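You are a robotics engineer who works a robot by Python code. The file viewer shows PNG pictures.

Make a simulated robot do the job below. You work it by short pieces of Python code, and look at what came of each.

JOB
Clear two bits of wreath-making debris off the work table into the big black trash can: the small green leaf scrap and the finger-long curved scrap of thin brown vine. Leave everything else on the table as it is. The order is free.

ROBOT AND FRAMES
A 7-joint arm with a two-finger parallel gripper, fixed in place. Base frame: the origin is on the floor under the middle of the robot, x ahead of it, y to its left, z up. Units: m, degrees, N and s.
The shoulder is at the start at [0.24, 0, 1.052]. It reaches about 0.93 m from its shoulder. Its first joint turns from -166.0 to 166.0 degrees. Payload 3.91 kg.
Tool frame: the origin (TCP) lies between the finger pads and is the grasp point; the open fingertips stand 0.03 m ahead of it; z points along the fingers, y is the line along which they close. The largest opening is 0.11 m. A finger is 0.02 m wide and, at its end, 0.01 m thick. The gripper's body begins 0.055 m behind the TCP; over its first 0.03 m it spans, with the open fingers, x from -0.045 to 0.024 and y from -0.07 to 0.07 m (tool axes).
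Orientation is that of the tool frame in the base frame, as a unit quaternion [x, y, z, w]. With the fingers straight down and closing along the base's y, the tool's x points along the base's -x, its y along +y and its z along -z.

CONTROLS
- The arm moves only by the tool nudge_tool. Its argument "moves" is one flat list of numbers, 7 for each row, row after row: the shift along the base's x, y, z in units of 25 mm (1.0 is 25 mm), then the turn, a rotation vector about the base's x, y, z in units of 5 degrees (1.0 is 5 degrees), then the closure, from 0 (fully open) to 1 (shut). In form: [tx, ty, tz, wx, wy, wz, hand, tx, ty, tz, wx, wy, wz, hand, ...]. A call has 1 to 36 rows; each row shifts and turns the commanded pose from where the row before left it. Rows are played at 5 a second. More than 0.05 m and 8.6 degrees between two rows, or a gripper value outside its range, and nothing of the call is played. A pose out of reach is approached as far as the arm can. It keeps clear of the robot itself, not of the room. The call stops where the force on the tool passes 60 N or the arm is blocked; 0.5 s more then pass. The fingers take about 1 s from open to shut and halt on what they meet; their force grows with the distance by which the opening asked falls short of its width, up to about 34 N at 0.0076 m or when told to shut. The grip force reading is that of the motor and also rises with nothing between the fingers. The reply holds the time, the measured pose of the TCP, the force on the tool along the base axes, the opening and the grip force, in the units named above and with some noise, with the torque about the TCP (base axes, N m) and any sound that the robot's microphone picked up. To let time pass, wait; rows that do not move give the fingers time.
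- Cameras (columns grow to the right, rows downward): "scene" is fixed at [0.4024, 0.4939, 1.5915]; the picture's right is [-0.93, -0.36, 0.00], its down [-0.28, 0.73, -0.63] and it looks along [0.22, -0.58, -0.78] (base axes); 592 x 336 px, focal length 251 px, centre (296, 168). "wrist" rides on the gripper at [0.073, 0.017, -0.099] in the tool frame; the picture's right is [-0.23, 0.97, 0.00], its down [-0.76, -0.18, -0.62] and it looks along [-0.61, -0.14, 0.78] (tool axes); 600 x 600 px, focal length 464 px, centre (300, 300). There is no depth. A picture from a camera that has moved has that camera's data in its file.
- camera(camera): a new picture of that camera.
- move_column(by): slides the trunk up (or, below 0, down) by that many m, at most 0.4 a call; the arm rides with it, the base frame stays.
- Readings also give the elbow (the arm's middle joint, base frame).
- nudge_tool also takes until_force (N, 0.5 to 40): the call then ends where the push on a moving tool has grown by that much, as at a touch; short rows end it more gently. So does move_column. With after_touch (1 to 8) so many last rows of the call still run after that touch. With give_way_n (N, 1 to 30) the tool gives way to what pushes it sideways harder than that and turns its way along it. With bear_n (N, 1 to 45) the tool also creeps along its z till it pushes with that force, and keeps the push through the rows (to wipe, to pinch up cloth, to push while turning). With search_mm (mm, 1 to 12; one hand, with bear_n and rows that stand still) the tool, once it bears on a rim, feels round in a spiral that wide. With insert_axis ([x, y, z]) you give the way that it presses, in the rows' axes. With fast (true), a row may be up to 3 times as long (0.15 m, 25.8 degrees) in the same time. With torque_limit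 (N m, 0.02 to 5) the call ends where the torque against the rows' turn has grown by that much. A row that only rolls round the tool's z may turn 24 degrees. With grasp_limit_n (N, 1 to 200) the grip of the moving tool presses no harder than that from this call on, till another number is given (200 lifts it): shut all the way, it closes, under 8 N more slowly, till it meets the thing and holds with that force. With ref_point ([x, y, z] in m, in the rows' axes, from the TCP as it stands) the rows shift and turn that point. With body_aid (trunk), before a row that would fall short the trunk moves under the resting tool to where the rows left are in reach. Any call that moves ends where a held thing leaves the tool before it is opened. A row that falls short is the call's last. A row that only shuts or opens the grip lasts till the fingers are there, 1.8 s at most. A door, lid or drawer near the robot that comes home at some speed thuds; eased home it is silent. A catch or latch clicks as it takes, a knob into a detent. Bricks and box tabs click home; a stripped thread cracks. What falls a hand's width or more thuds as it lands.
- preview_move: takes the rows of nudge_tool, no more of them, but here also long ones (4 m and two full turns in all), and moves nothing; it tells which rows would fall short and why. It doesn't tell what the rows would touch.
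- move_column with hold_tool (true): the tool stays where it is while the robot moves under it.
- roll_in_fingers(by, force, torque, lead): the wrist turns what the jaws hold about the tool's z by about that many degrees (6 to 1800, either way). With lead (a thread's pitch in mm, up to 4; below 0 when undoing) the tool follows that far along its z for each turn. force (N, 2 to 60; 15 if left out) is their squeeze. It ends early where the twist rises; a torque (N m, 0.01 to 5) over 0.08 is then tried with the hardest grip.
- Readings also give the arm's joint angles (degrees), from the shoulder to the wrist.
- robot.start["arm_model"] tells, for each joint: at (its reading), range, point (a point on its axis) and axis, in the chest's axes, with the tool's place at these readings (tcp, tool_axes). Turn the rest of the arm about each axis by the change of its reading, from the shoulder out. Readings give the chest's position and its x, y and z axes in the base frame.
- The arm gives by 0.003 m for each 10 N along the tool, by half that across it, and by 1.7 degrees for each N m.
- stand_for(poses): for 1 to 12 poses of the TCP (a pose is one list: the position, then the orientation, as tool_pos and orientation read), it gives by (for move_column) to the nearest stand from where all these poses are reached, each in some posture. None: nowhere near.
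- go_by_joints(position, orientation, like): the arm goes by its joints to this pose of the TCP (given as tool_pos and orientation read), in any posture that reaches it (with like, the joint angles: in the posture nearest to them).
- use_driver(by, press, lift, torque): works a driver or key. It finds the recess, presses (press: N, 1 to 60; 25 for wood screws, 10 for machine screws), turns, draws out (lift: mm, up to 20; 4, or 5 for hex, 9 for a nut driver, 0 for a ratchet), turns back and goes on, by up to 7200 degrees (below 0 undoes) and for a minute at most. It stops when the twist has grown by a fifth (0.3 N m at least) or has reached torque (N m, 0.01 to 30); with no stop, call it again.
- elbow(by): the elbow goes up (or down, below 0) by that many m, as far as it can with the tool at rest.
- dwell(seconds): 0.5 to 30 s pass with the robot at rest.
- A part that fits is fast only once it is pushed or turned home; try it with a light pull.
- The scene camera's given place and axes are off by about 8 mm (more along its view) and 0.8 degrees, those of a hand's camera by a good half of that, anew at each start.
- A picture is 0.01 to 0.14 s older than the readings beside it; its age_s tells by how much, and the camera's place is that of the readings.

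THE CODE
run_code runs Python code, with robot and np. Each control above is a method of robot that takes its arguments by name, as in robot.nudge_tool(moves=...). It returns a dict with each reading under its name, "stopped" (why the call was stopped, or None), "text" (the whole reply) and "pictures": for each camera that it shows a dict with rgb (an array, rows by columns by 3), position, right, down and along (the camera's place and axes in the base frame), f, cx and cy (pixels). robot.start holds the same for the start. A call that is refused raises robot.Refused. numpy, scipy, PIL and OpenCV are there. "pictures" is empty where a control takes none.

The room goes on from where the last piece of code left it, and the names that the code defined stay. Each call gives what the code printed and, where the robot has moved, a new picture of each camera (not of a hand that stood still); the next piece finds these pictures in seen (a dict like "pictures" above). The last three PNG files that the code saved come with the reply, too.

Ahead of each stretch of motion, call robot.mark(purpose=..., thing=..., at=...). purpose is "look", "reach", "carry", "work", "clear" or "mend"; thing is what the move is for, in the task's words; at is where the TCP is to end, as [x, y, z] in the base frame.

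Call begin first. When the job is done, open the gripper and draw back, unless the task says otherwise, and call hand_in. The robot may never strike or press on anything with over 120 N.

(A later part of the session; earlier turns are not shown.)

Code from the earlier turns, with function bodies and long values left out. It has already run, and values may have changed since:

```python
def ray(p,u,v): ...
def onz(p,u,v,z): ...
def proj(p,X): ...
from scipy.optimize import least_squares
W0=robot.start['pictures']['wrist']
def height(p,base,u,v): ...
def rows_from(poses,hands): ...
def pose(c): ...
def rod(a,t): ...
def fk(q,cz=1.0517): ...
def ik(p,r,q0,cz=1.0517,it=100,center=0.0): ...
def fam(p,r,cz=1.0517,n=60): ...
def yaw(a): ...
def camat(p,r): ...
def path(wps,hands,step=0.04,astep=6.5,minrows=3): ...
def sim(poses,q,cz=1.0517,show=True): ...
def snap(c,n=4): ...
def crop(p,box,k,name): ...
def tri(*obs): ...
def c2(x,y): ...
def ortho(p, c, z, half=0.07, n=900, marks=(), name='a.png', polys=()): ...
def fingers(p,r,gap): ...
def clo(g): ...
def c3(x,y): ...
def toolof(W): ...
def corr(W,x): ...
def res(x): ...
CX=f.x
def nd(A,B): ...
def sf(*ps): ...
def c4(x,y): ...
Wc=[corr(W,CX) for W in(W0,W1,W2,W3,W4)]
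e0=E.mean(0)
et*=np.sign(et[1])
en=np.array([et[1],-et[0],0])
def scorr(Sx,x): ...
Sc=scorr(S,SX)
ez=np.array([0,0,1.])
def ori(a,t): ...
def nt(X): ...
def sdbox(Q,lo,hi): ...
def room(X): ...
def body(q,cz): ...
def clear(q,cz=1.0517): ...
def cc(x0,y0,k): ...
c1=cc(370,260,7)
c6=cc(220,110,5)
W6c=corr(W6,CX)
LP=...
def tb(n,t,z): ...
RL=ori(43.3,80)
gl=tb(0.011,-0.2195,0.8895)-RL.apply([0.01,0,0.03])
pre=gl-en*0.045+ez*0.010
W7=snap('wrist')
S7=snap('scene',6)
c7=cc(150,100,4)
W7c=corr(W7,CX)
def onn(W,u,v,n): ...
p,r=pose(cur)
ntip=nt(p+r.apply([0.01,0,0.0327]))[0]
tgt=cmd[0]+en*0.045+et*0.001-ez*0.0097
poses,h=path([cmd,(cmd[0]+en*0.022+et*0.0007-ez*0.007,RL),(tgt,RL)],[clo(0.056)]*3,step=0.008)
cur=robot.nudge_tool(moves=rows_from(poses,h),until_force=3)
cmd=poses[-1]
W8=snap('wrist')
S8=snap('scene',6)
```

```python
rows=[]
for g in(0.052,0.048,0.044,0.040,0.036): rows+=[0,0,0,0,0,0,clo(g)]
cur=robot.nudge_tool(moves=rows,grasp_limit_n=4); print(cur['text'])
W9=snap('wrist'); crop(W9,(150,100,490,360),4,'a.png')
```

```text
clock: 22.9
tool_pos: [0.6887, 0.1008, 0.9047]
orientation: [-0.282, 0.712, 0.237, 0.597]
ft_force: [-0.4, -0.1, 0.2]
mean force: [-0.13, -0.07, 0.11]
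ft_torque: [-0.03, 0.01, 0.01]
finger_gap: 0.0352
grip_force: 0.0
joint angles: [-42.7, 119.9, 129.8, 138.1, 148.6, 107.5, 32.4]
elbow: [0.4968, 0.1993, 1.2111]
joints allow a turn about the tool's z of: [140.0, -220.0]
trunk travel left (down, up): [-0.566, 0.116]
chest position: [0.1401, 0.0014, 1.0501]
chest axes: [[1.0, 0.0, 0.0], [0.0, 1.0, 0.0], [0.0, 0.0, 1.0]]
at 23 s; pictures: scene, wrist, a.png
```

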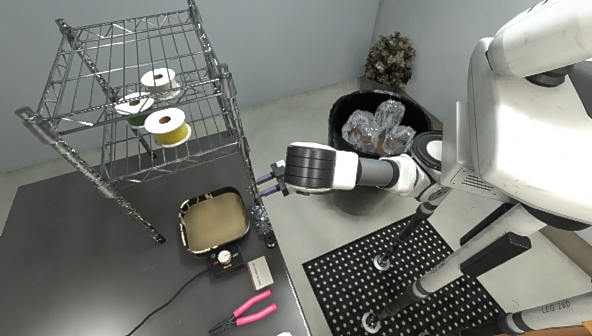

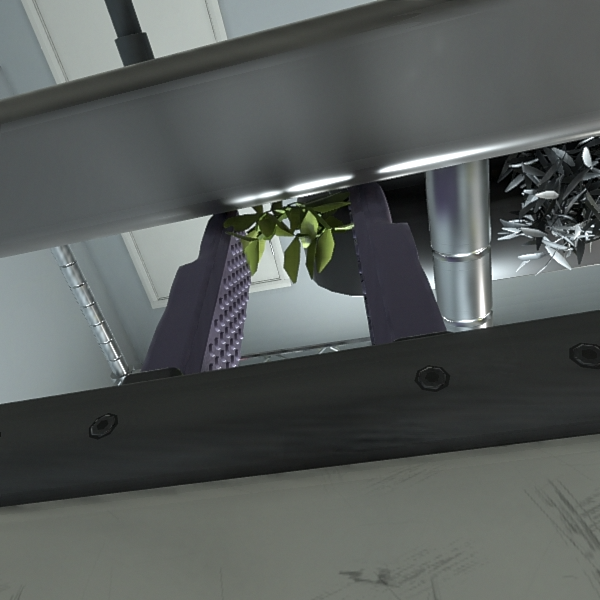

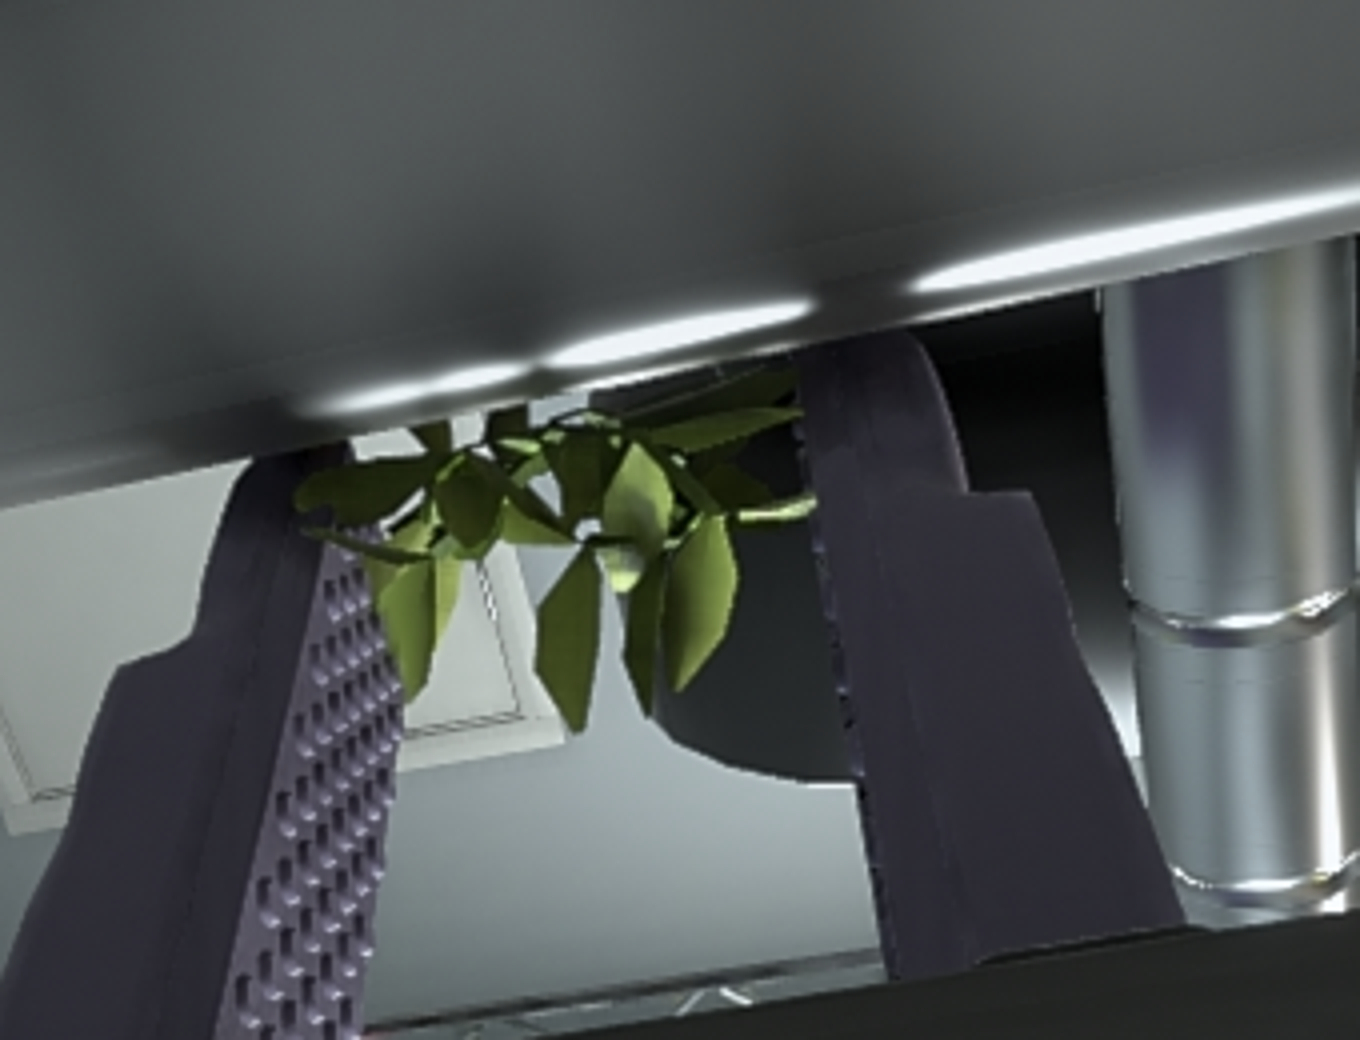

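```python
rows=[]
for g in(0.032,0.028,0.024): rows+=[0,0,0,0,0,0,clo(g)]
cur=robot.nudge_tool(moves=rows); print(cur['text'])
W9=snap('wrist'); crop(W9,(150,100,490,360),4,'a.png');S9=snap('scene',6);crop(S9,(230,150,320,230),10,'b.png')
```

```text
clock: 23.8
tool_pos: [0.6887, 0.1008, 0.9046]
orientation: [-0.281, 0.713, 0.236, 0.598]
ft_force: [-0.4, 0.3, -0.1]
mean force: [-0.13, -0.17, -0.19]
ft_torque: [-0.05, 0.02, -0.02]
finger_gap: 0.0241
grip_force: 2.5
joint angles: [-42.7, 119.9, 129.8, 138.1, 148.6, 107.5, 32.4]
elbow: [0.4968, 0.1993, 1.2111]
joints allow a turn about the tool's z of: [140.0, -220.0]
trunk travel left (down, up): [-0.566, 0.116]
chest position: [0.1401, 0.0014, 1.0501]
chest axes: [[1.0, 0.0, 0.0], [0.0, 1.0, 0.0], [0.0, 0.0, 1.0]]
at 24 s; pictures: scene, wrist, a.png, b.png
```

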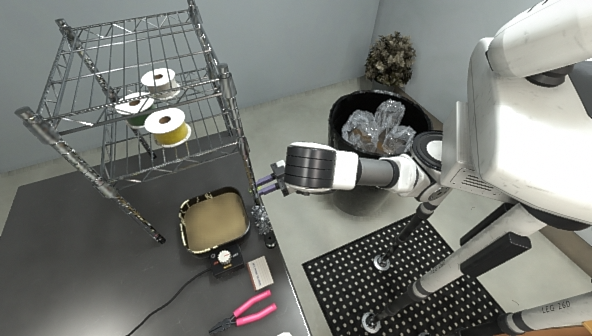

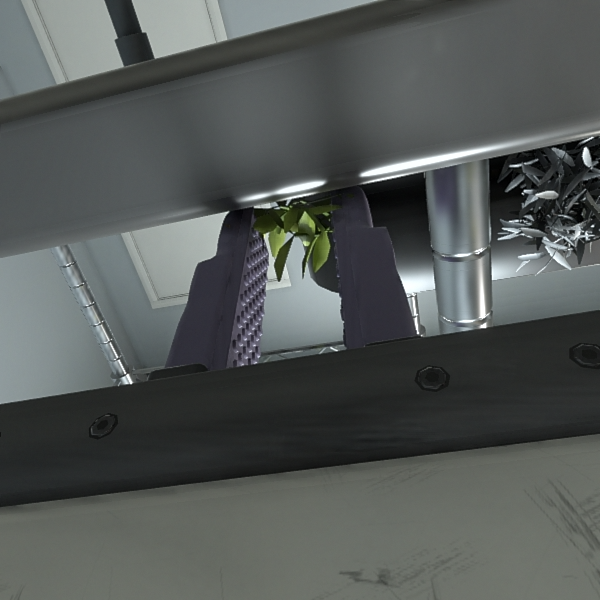

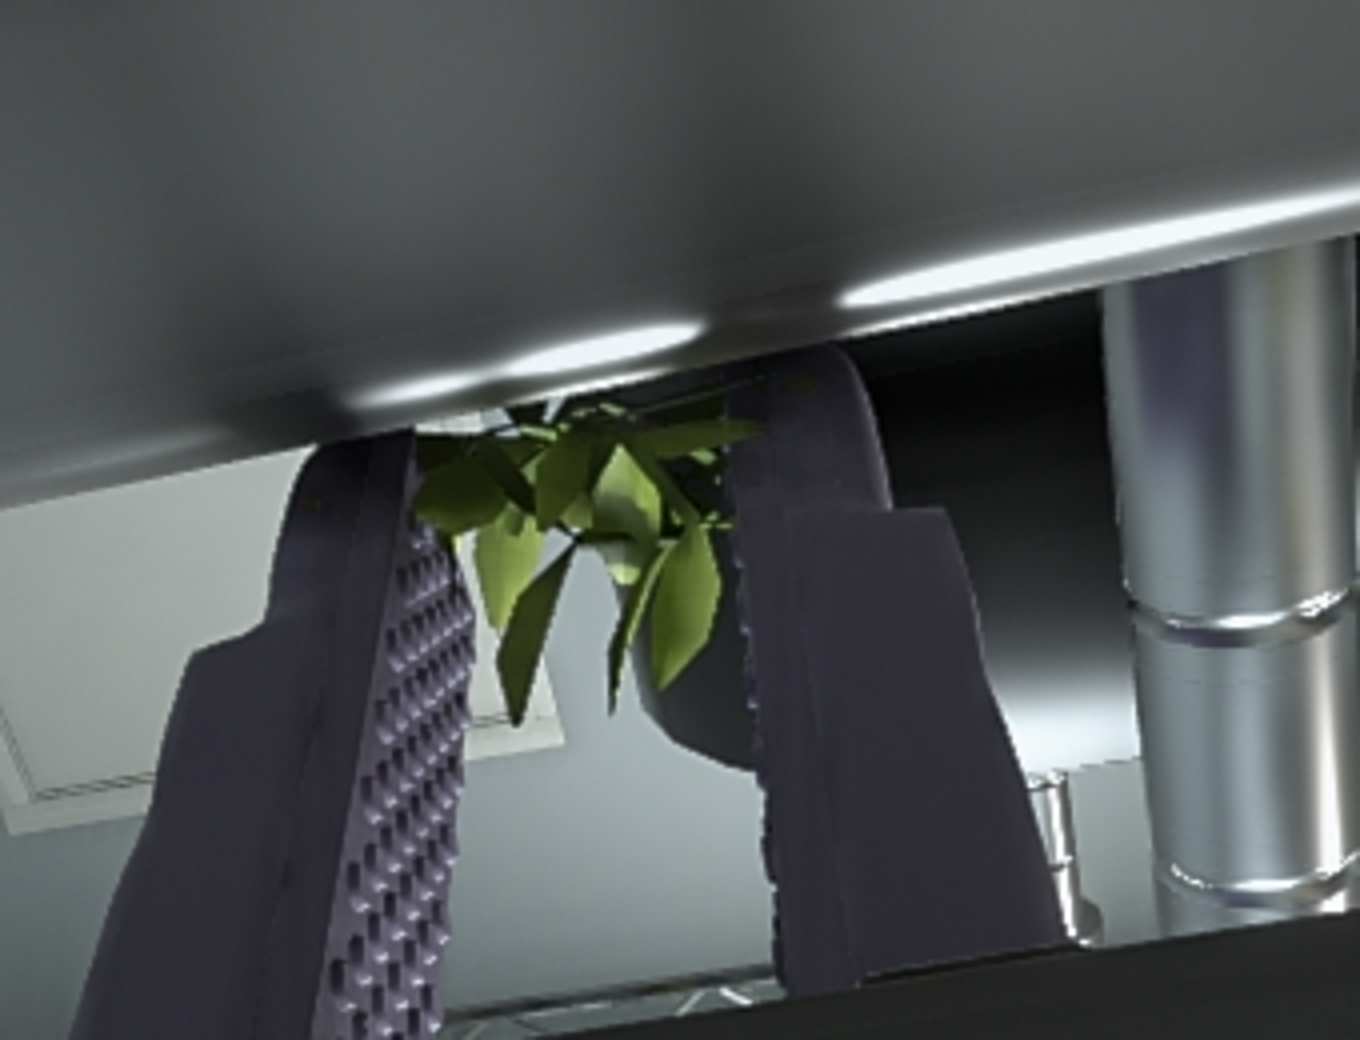

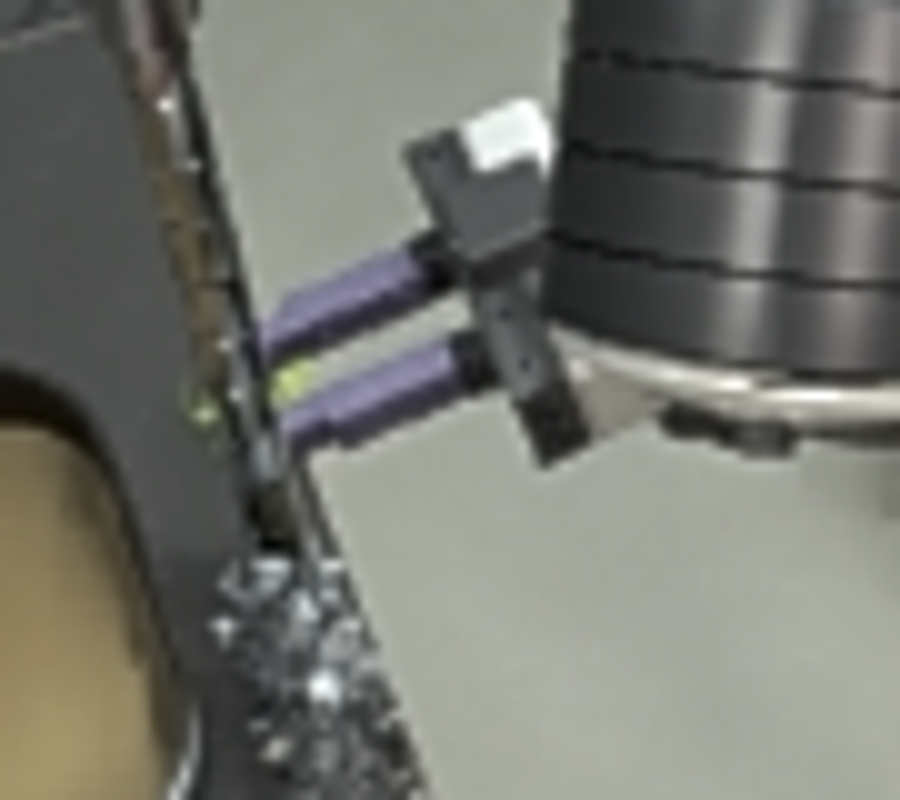

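```python
HL=clo(0.020)
cur=robot.nudge_tool(moves=[0,0,0,0,0,0,HL]); print(cur['text'])
W9=snap('wrist'); crop(W9,(150,100,490,360),4,'a.png')
```

```text
clock: 24.2
tool_pos: [0.6888, 0.1008, 0.9047]
orientation: [-0.281, 0.713, 0.236, 0.598]
ft_force: [-1.0, -0.5, -0.1]
mean force: [-0.26, -0.26, 0.09]
ft_torque: [0.0, -0.04, 0.0]
finger_gap: 0.024
grip_force: 2.7
joint angles: [-42.7, 119.9, 129.8, 138.1, 148.6, 107.5, 32.4]
elbow: [0.4968, 0.1993, 1.2111]
joints allow a turn about the tool's z of: [140.0, -220.0]
trunk travel left (down, up): [-0.566, 0.116]
chest position: [0.1401, 0.0014, 1.0501]
chest axes: [[1.0, 0.0, 0.0], [0.0, 1.0, 0.0], [0.0, 0.0, 1.0]]
at 24 s; pictures: scene, wrist, a.png
```

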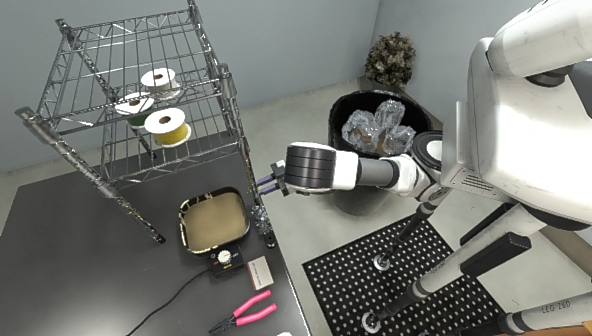

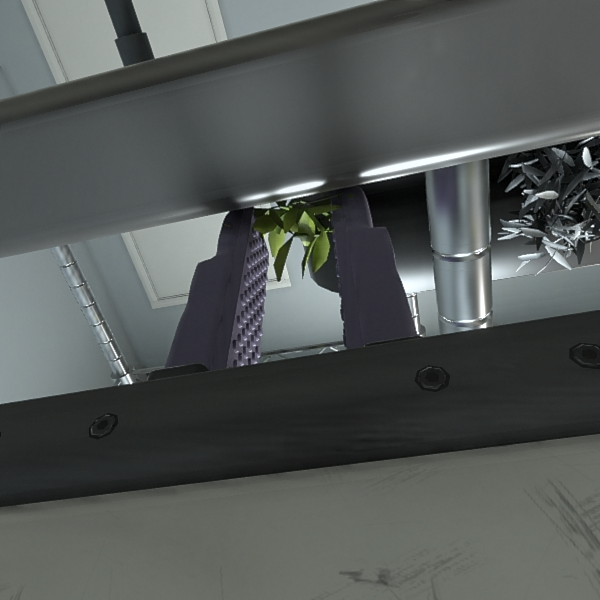

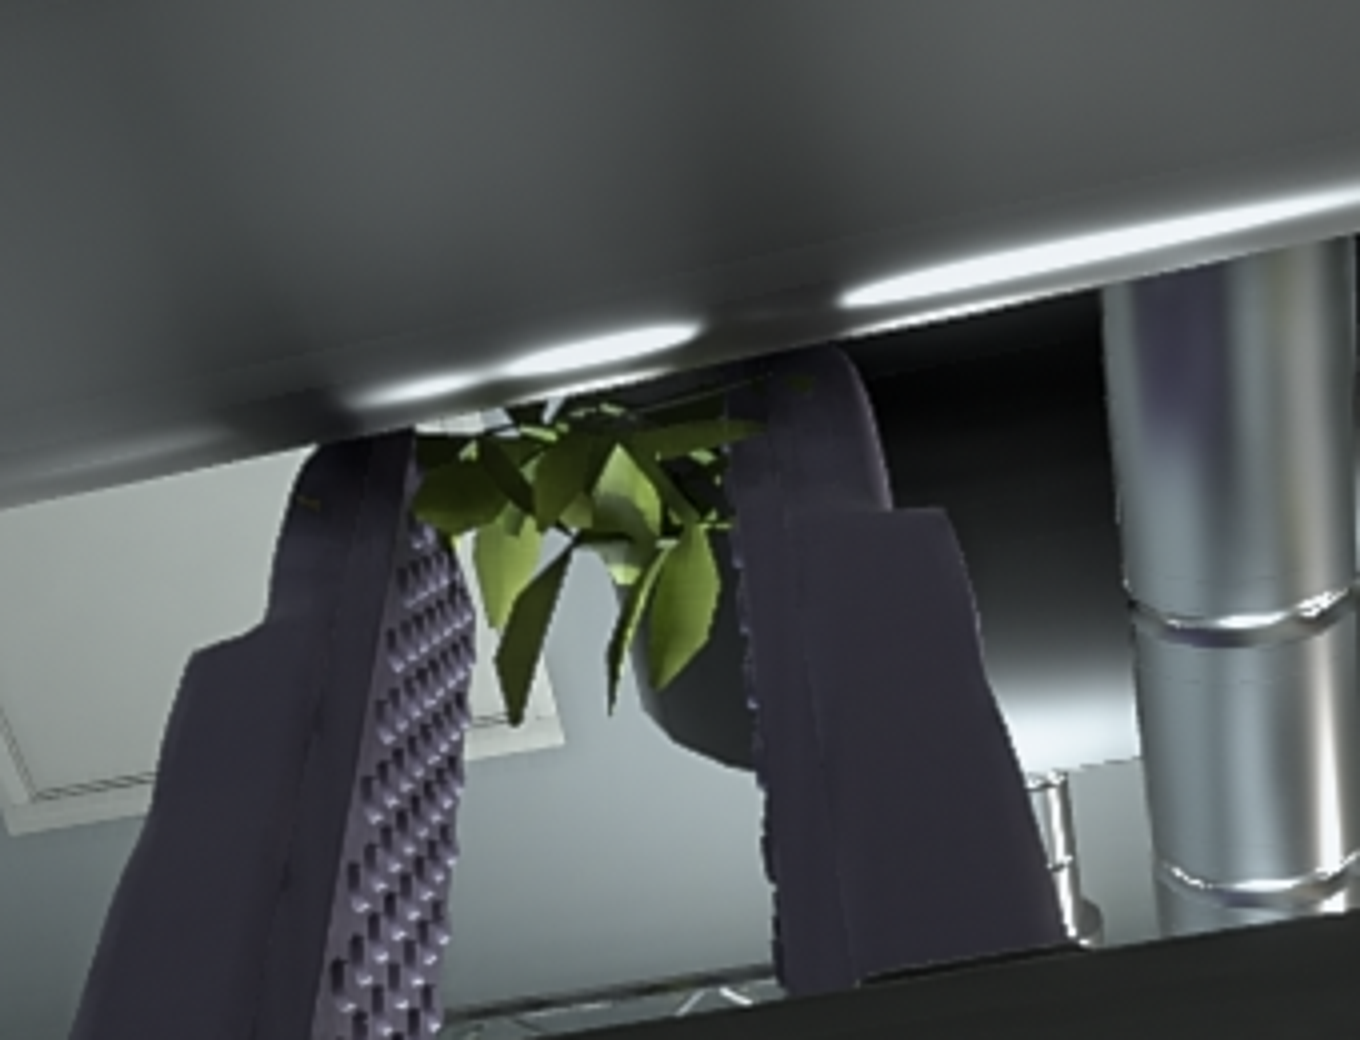

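```python
cS2=cc(310,60,6)
sp=[cS2(*a) for a in[(110,350),(135,265),(210,210),(300,183),(420,179),(540,207),(650,275),(720,365),(738,415),(130,440),(200,515),(300,565),(450,592),(540,582)]]
wp_=[(0,261),(60,278),(160,263),(215,226),(243,150),(241,80),(212,0)]
def res(x):
    r=[]
    for P_,pts in((Wc[0],wp_),(Sc,sp)):
        for u,v in pts:
            q=onz(P_,u,v,x[2]); r.append(np.hypot(q[0]-x[0],q[1]-x[1])-x[3])
    return r
f=least_squares(res,[0.4,-0.6,0.7,0.25]); print(f.x,np.abs(f.fun).max()); CANF=f.x
print('bag',tri((Wc[0],98,122),(Sc,*cS2(300,410))))
for z in(0.45,0.55,0.6): print(z,onz(Wc[0],168,172,z),onz(Wc[0],172,0,z),onz(Wc[0],0,135,z))
robot.mark(purpose='carry',thing='small green leaf scrap',at=[0.42,-0.58,0.78])
poses,h=path([cmd,(cmd[0]+ez*0.02-et*0.004,RL)],[HL]*2,step=0.012)
cur=robot.nudge_tool(moves=rows_from(poses,h)); print(cur['text']); cmd=poses[-1]
W9=snap('wrist'); crop(W9,(150,100,490,360),4,'a.png'); crop(W0,(0,0,270,300),4,'b.png')
```

```text
[ 0.3904 -0.6555  0.6743  0.2786] 0.00966520106884361
bag (array([ 0.4564, -0.6133,  0.6133]), [0.0205, 0.0205])
0.45 [ 0.5865 -0.601   0.45  ] [ 0.3268 -0.4843  0.45  ] [ 0.4517 -0.8732  0.45  ]
0.55 [ 0.5518 -0.562   0.55  ] [ 0.3226 -0.459   0.55  ] [ 0.4329 -0.8022  0.55  ]
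0.6 [ 0.5344 -0.5425  0.6   ] [ 0.3205 -0.4464  0.6   ] [ 0.4234 -0.7668  0.6   ]
clock: 25.4
tool_pos: [0.6918, 0.0978, 0.9258]
orientation: [-0.281, 0.712, 0.236, 0.598]
ft_force: [-0.2, -0.2, -0.2]
ft_torque: [0.03, 0.04, 0.0]
finger_gap: 0.0245
grip_force: 0.1
joint angles: [-46.2, 119.8, 124.3, 138.7, 148.4, 107.9, 36.9]
elbow: [0.4848, 0.2145, 1.2133]
joints allow a turn about the tool's z of: [140.0, -220.0]
trunk travel left (down, up): [-0.566, 0.116]
chest position: [0.1385, -0.001, 1.0505]
chest axes: [[1.0, 0.0, 0.0], [0.0, 1.0, 0.0], [0.0, 0.0, 1.0]]
at 25 s; pictures: scene, wrist, a.png, b.png
```

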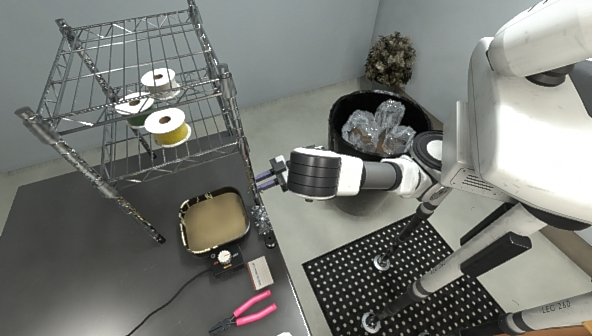

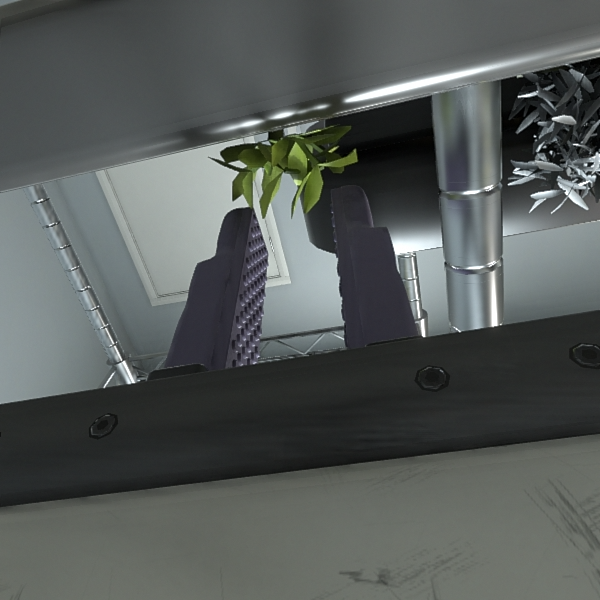

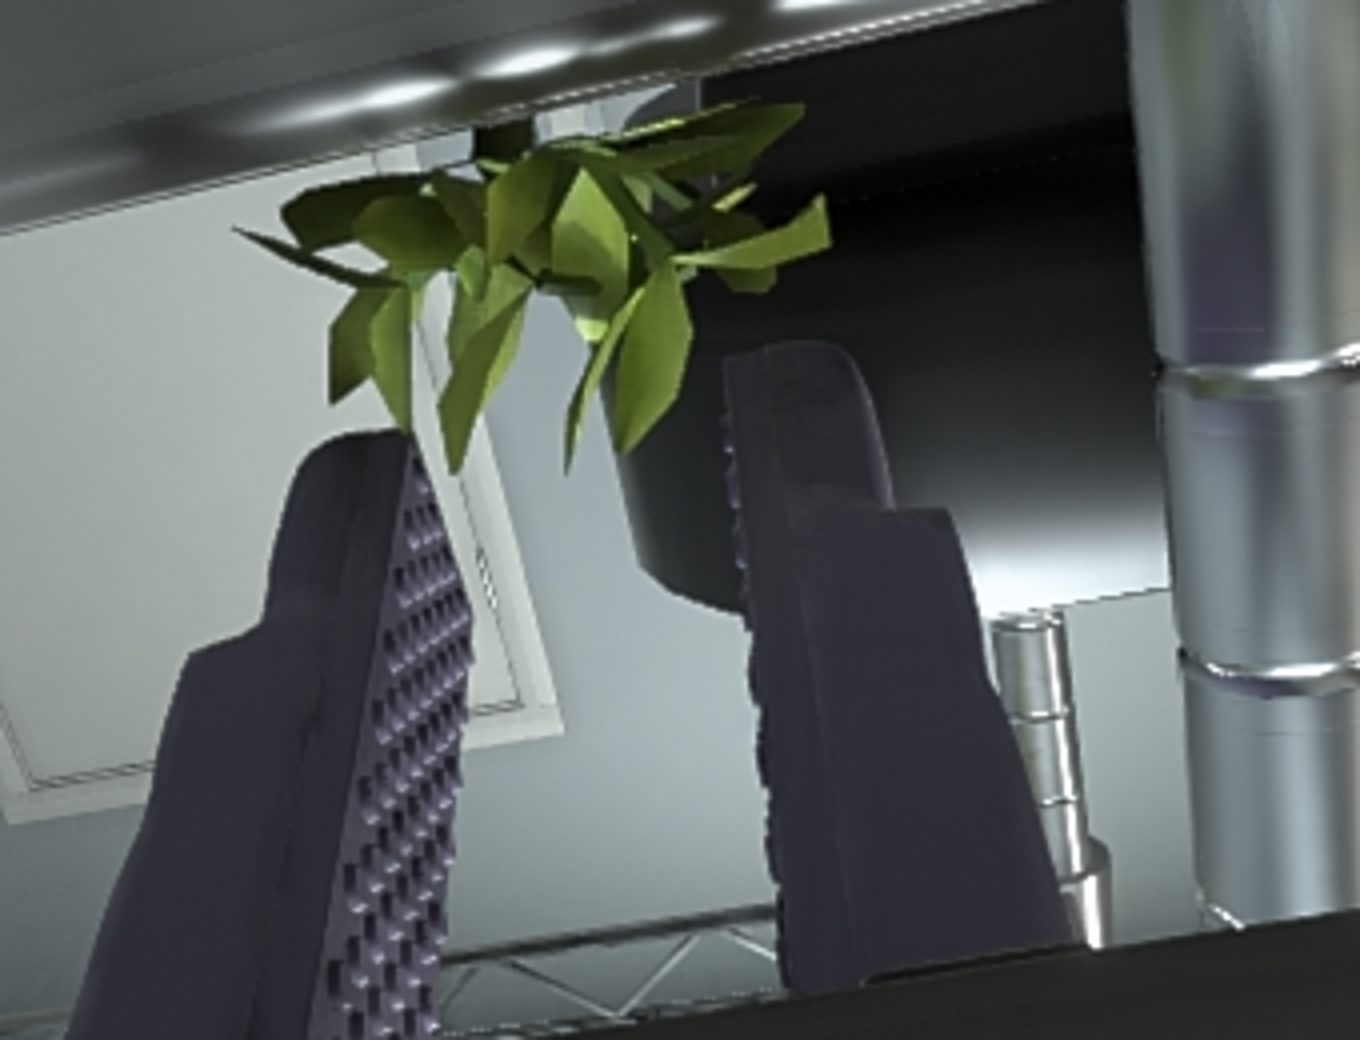

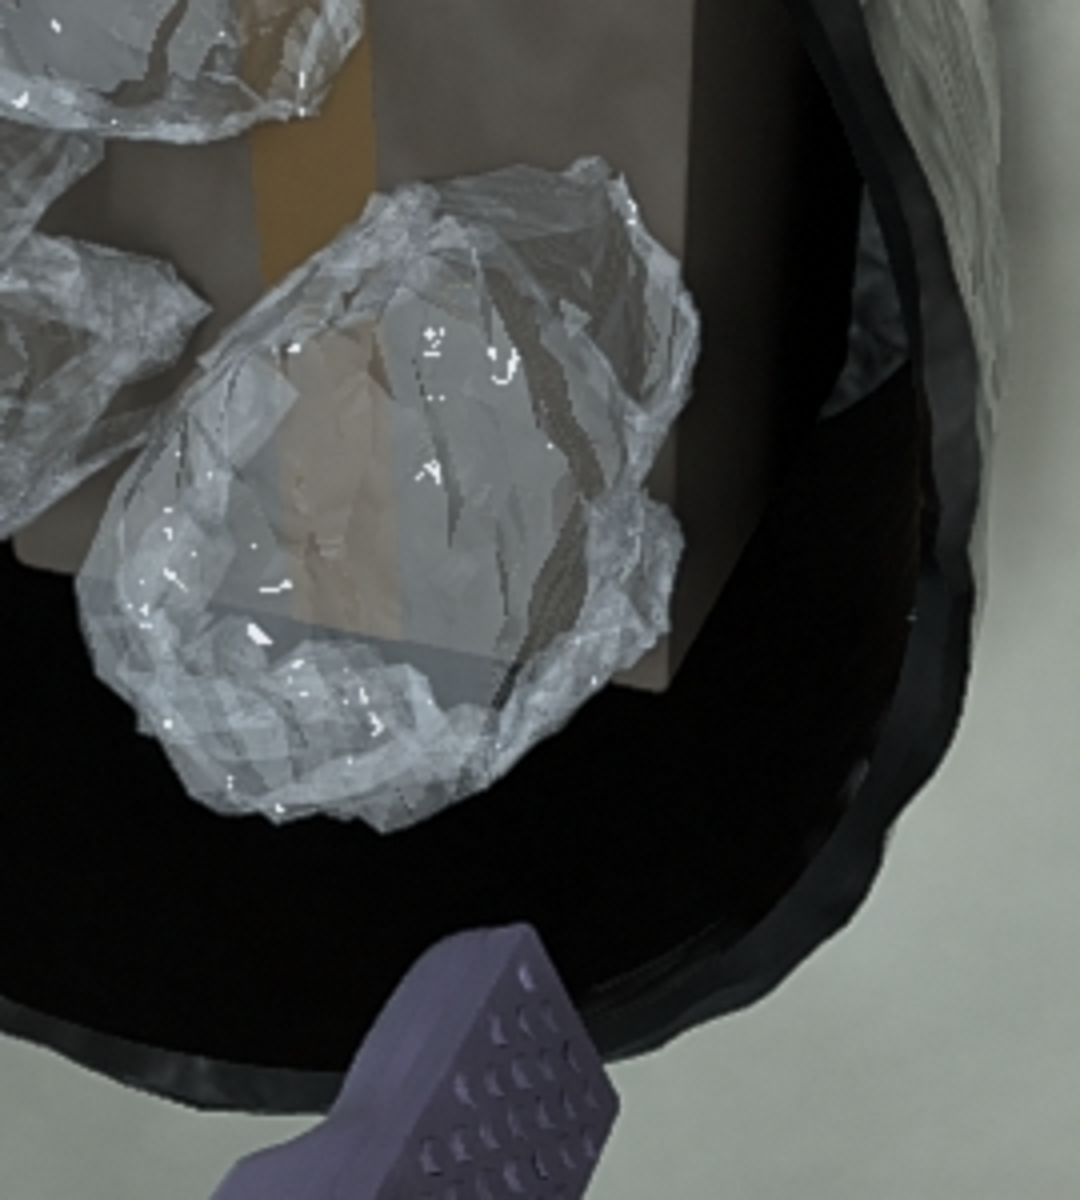

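```python
tgt=np.array([0.6886,0.1001,0.9037])+en*0.002
robot.mark(purpose='mend',thing='small green leaf scrap',at=[float(x) for x in tgt])
poses,h=path([cmd,(tgt,RL)],[clo(0.046)]*2,step=0.007)
rows=[0,0,0,0,0,0,clo(0.046)]+rows_from(poses,h)
cur=robot.nudge_tool(moves=rows,until_force=3,grasp_limit_n=13); print(cur['text']); cmd=poses[-1]; print(cmd[0])
W9=snap('wrist'); crop(W9,(150,100,490,360),4,'a.png')
```

```text
clock: 27.7
tool_pos: [0.6909, 0.1022, 0.9035]
orientation: [-0.281, 0.712, 0.237, 0.599]
ft_force: [-0.3, -1.0, -0.8]
ft_torque: [-0.02, -0.01, 0.01]
finger_gap: 0.0464
grip_force: 0.0
joint angles: [-45.0, 117.2, 127.8, 137.7, 151.1, 108.7, 35.3]
elbow: [0.4938, 0.2144, 1.1946]
joints allow a turn about the tool's z of: [140.0, -220.0]
trunk travel left (down, up): [-0.566, 0.116]
chest position: [0.1385, -0.001, 1.0505]
chest axes: [[1.0, 0.0, 0.0], [0.0, 1.0, 0.0], [0.0, 0.0, 1.0]]
[0.6901 0.1015 0.9037]
at 28 s; pictures: scene, wrist, a.png
```

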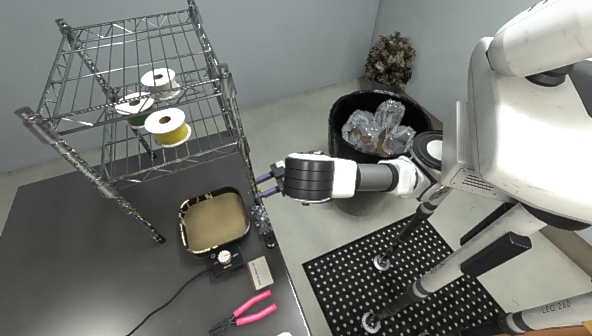

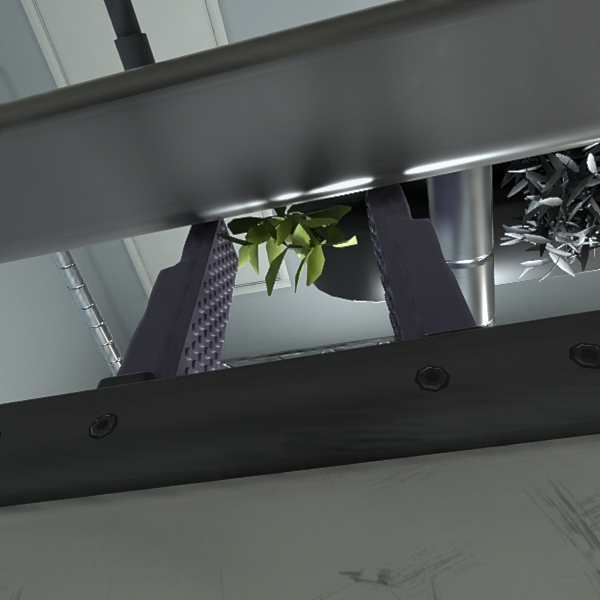

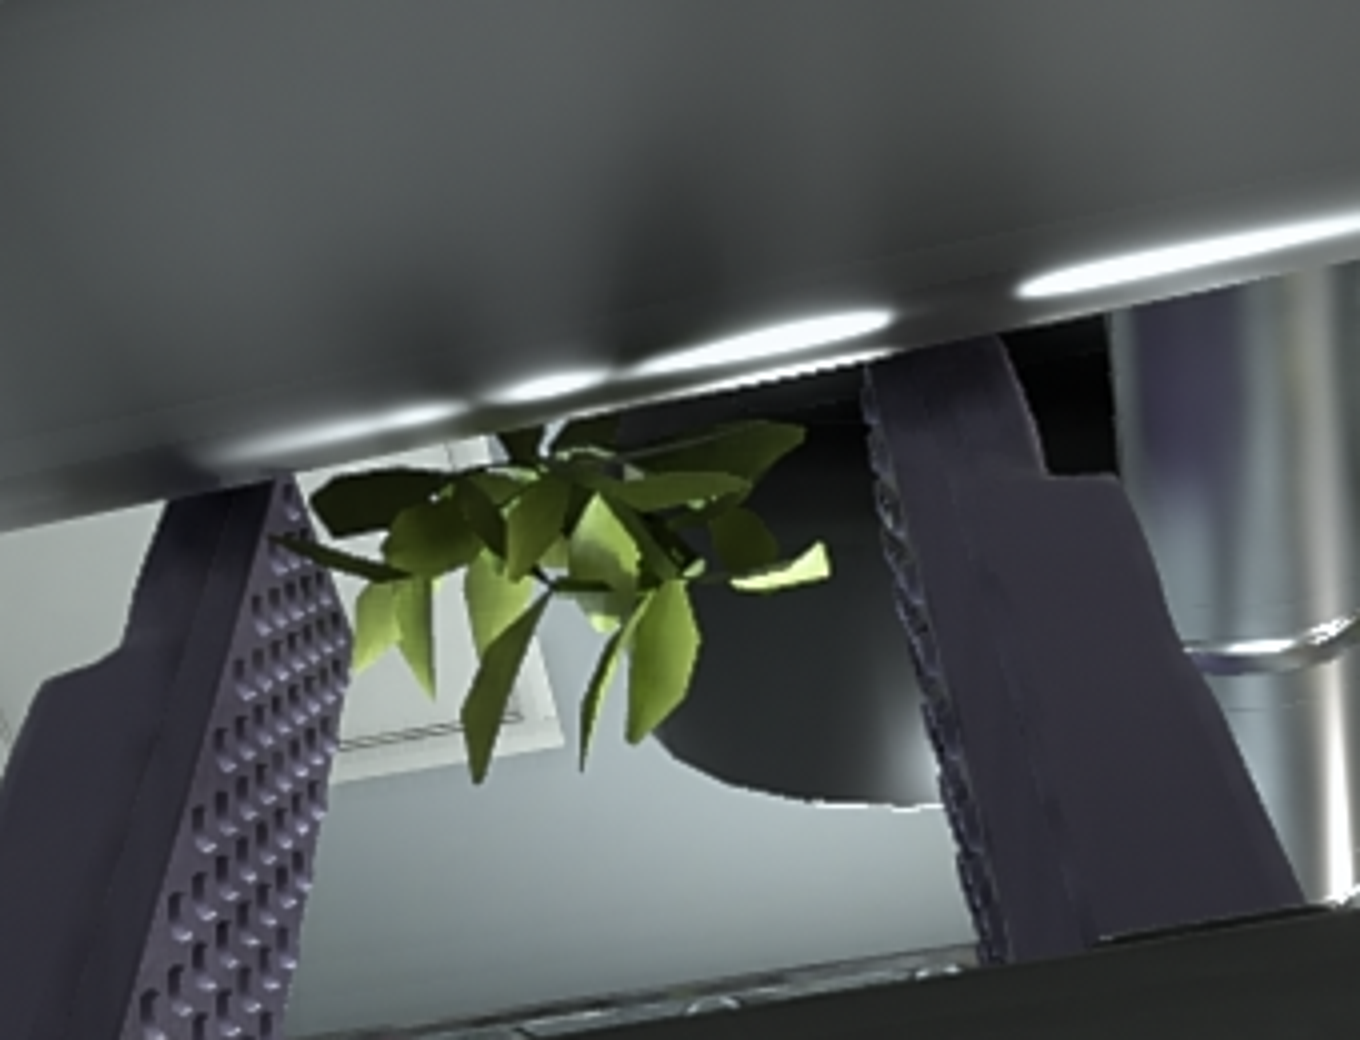

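```python
rows=[]
for g in(0.036,0.029,0.025,0.021,0.021,0.021,0.021): rows+=[0,0,0,0,0,0,clo(g)]
HL=clo(0.021)
cur=robot.nudge_tool(moves=rows); print(cur['text'])
W9=snap('wrist'); crop(W9,(150,100,490,360),4,'a.png')
```

```text
clock: 30.2
tool_pos: [0.6904, 0.102, 0.9034]
orientation: [-0.281, 0.712, 0.236, 0.599]
ft_force: [-0.3, 0.0, 0.4]
mean force: [0.07, -0.15, -0.14]
ft_torque: [-0.02, 0.03, -0.02]
finger_gap: 0.0234
grip_force: 9.3
joint angles: [-45.0, 117.2, 127.8, 137.8, 151.1, 108.8, 35.2]
elbow: [0.4938, 0.2144, 1.1946]
joints allow a turn about the tool's z of: [140.0, -220.0]
trunk travel left (down, up): [-0.566, 0.116]
chest position: [0.1385, -0.001, 1.0505]
chest axes: [[1.0, 0.0, 0.0], [0.0, 1.0, 0.0], [0.0, 0.0, 1.0]]
at 30 s; pictures: scene, wrist, a.png
```

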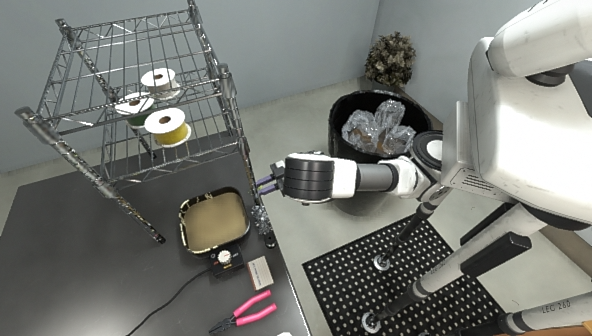

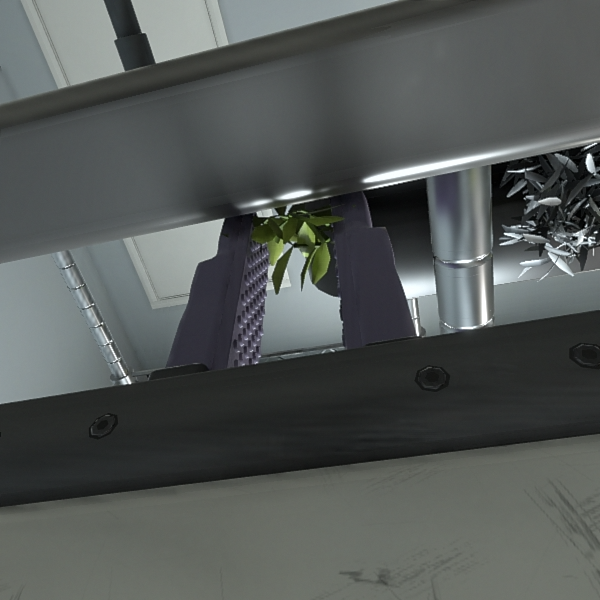

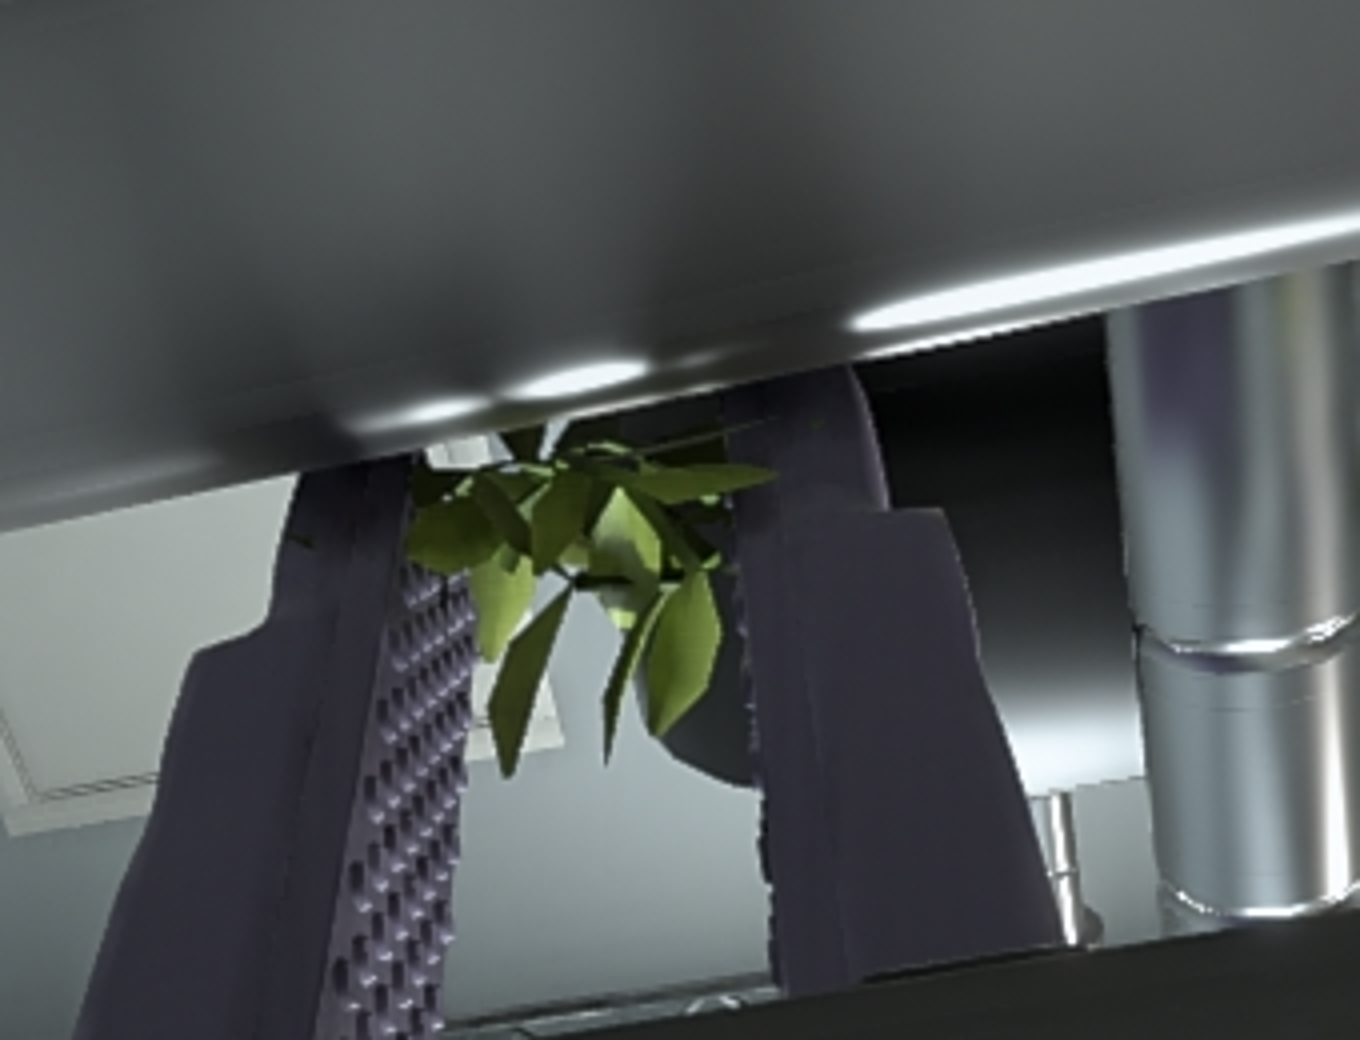

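```python
robot.mark(purpose='carry',thing='small green leaf scrap',at=[0.40,-0.58,0.76])
poses,h=path([cmd,(cmd[0]+ez*0.02-et*0.004,RL)],[HL]*2,step=0.012)
cur=robot.nudge_tool(moves=rows_from(poses,h)); print(cur['text']); cmd=poses[-1]
W9=snap('wrist'); crop(W9,(150,100,490,360),4,'a.png')
```

```text
clock: 31.3
tool_pos: [0.6949, 0.0986, 0.9227]
orientation: [-0.282, 0.713, 0.236, 0.597]
ft_force: [0.6, -0.2, 0.7]
ft_torque: [0.0, 0.02, 0.01]
finger_gap: 0.0234
grip_force: 9.5
joint angles: [-45.9, 119.8, 124.8, 138.2, 148.5, 107.6, 36.7]
elbow: [0.4872, 0.21, 1.2161]
joints allow a turn about the tool's z of: [140.0, -220.0]
trunk travel left (down, up): [-0.566, 0.116]
chest position: [0.1385, -0.001, 1.0505]
chest axes: [[1.0, 0.0, 0.0], [0.0, 1.0, 0.0001], [0.0, -0.0001, 1.0]]
at 31 s; pictures: scene, wrist, a.png
```

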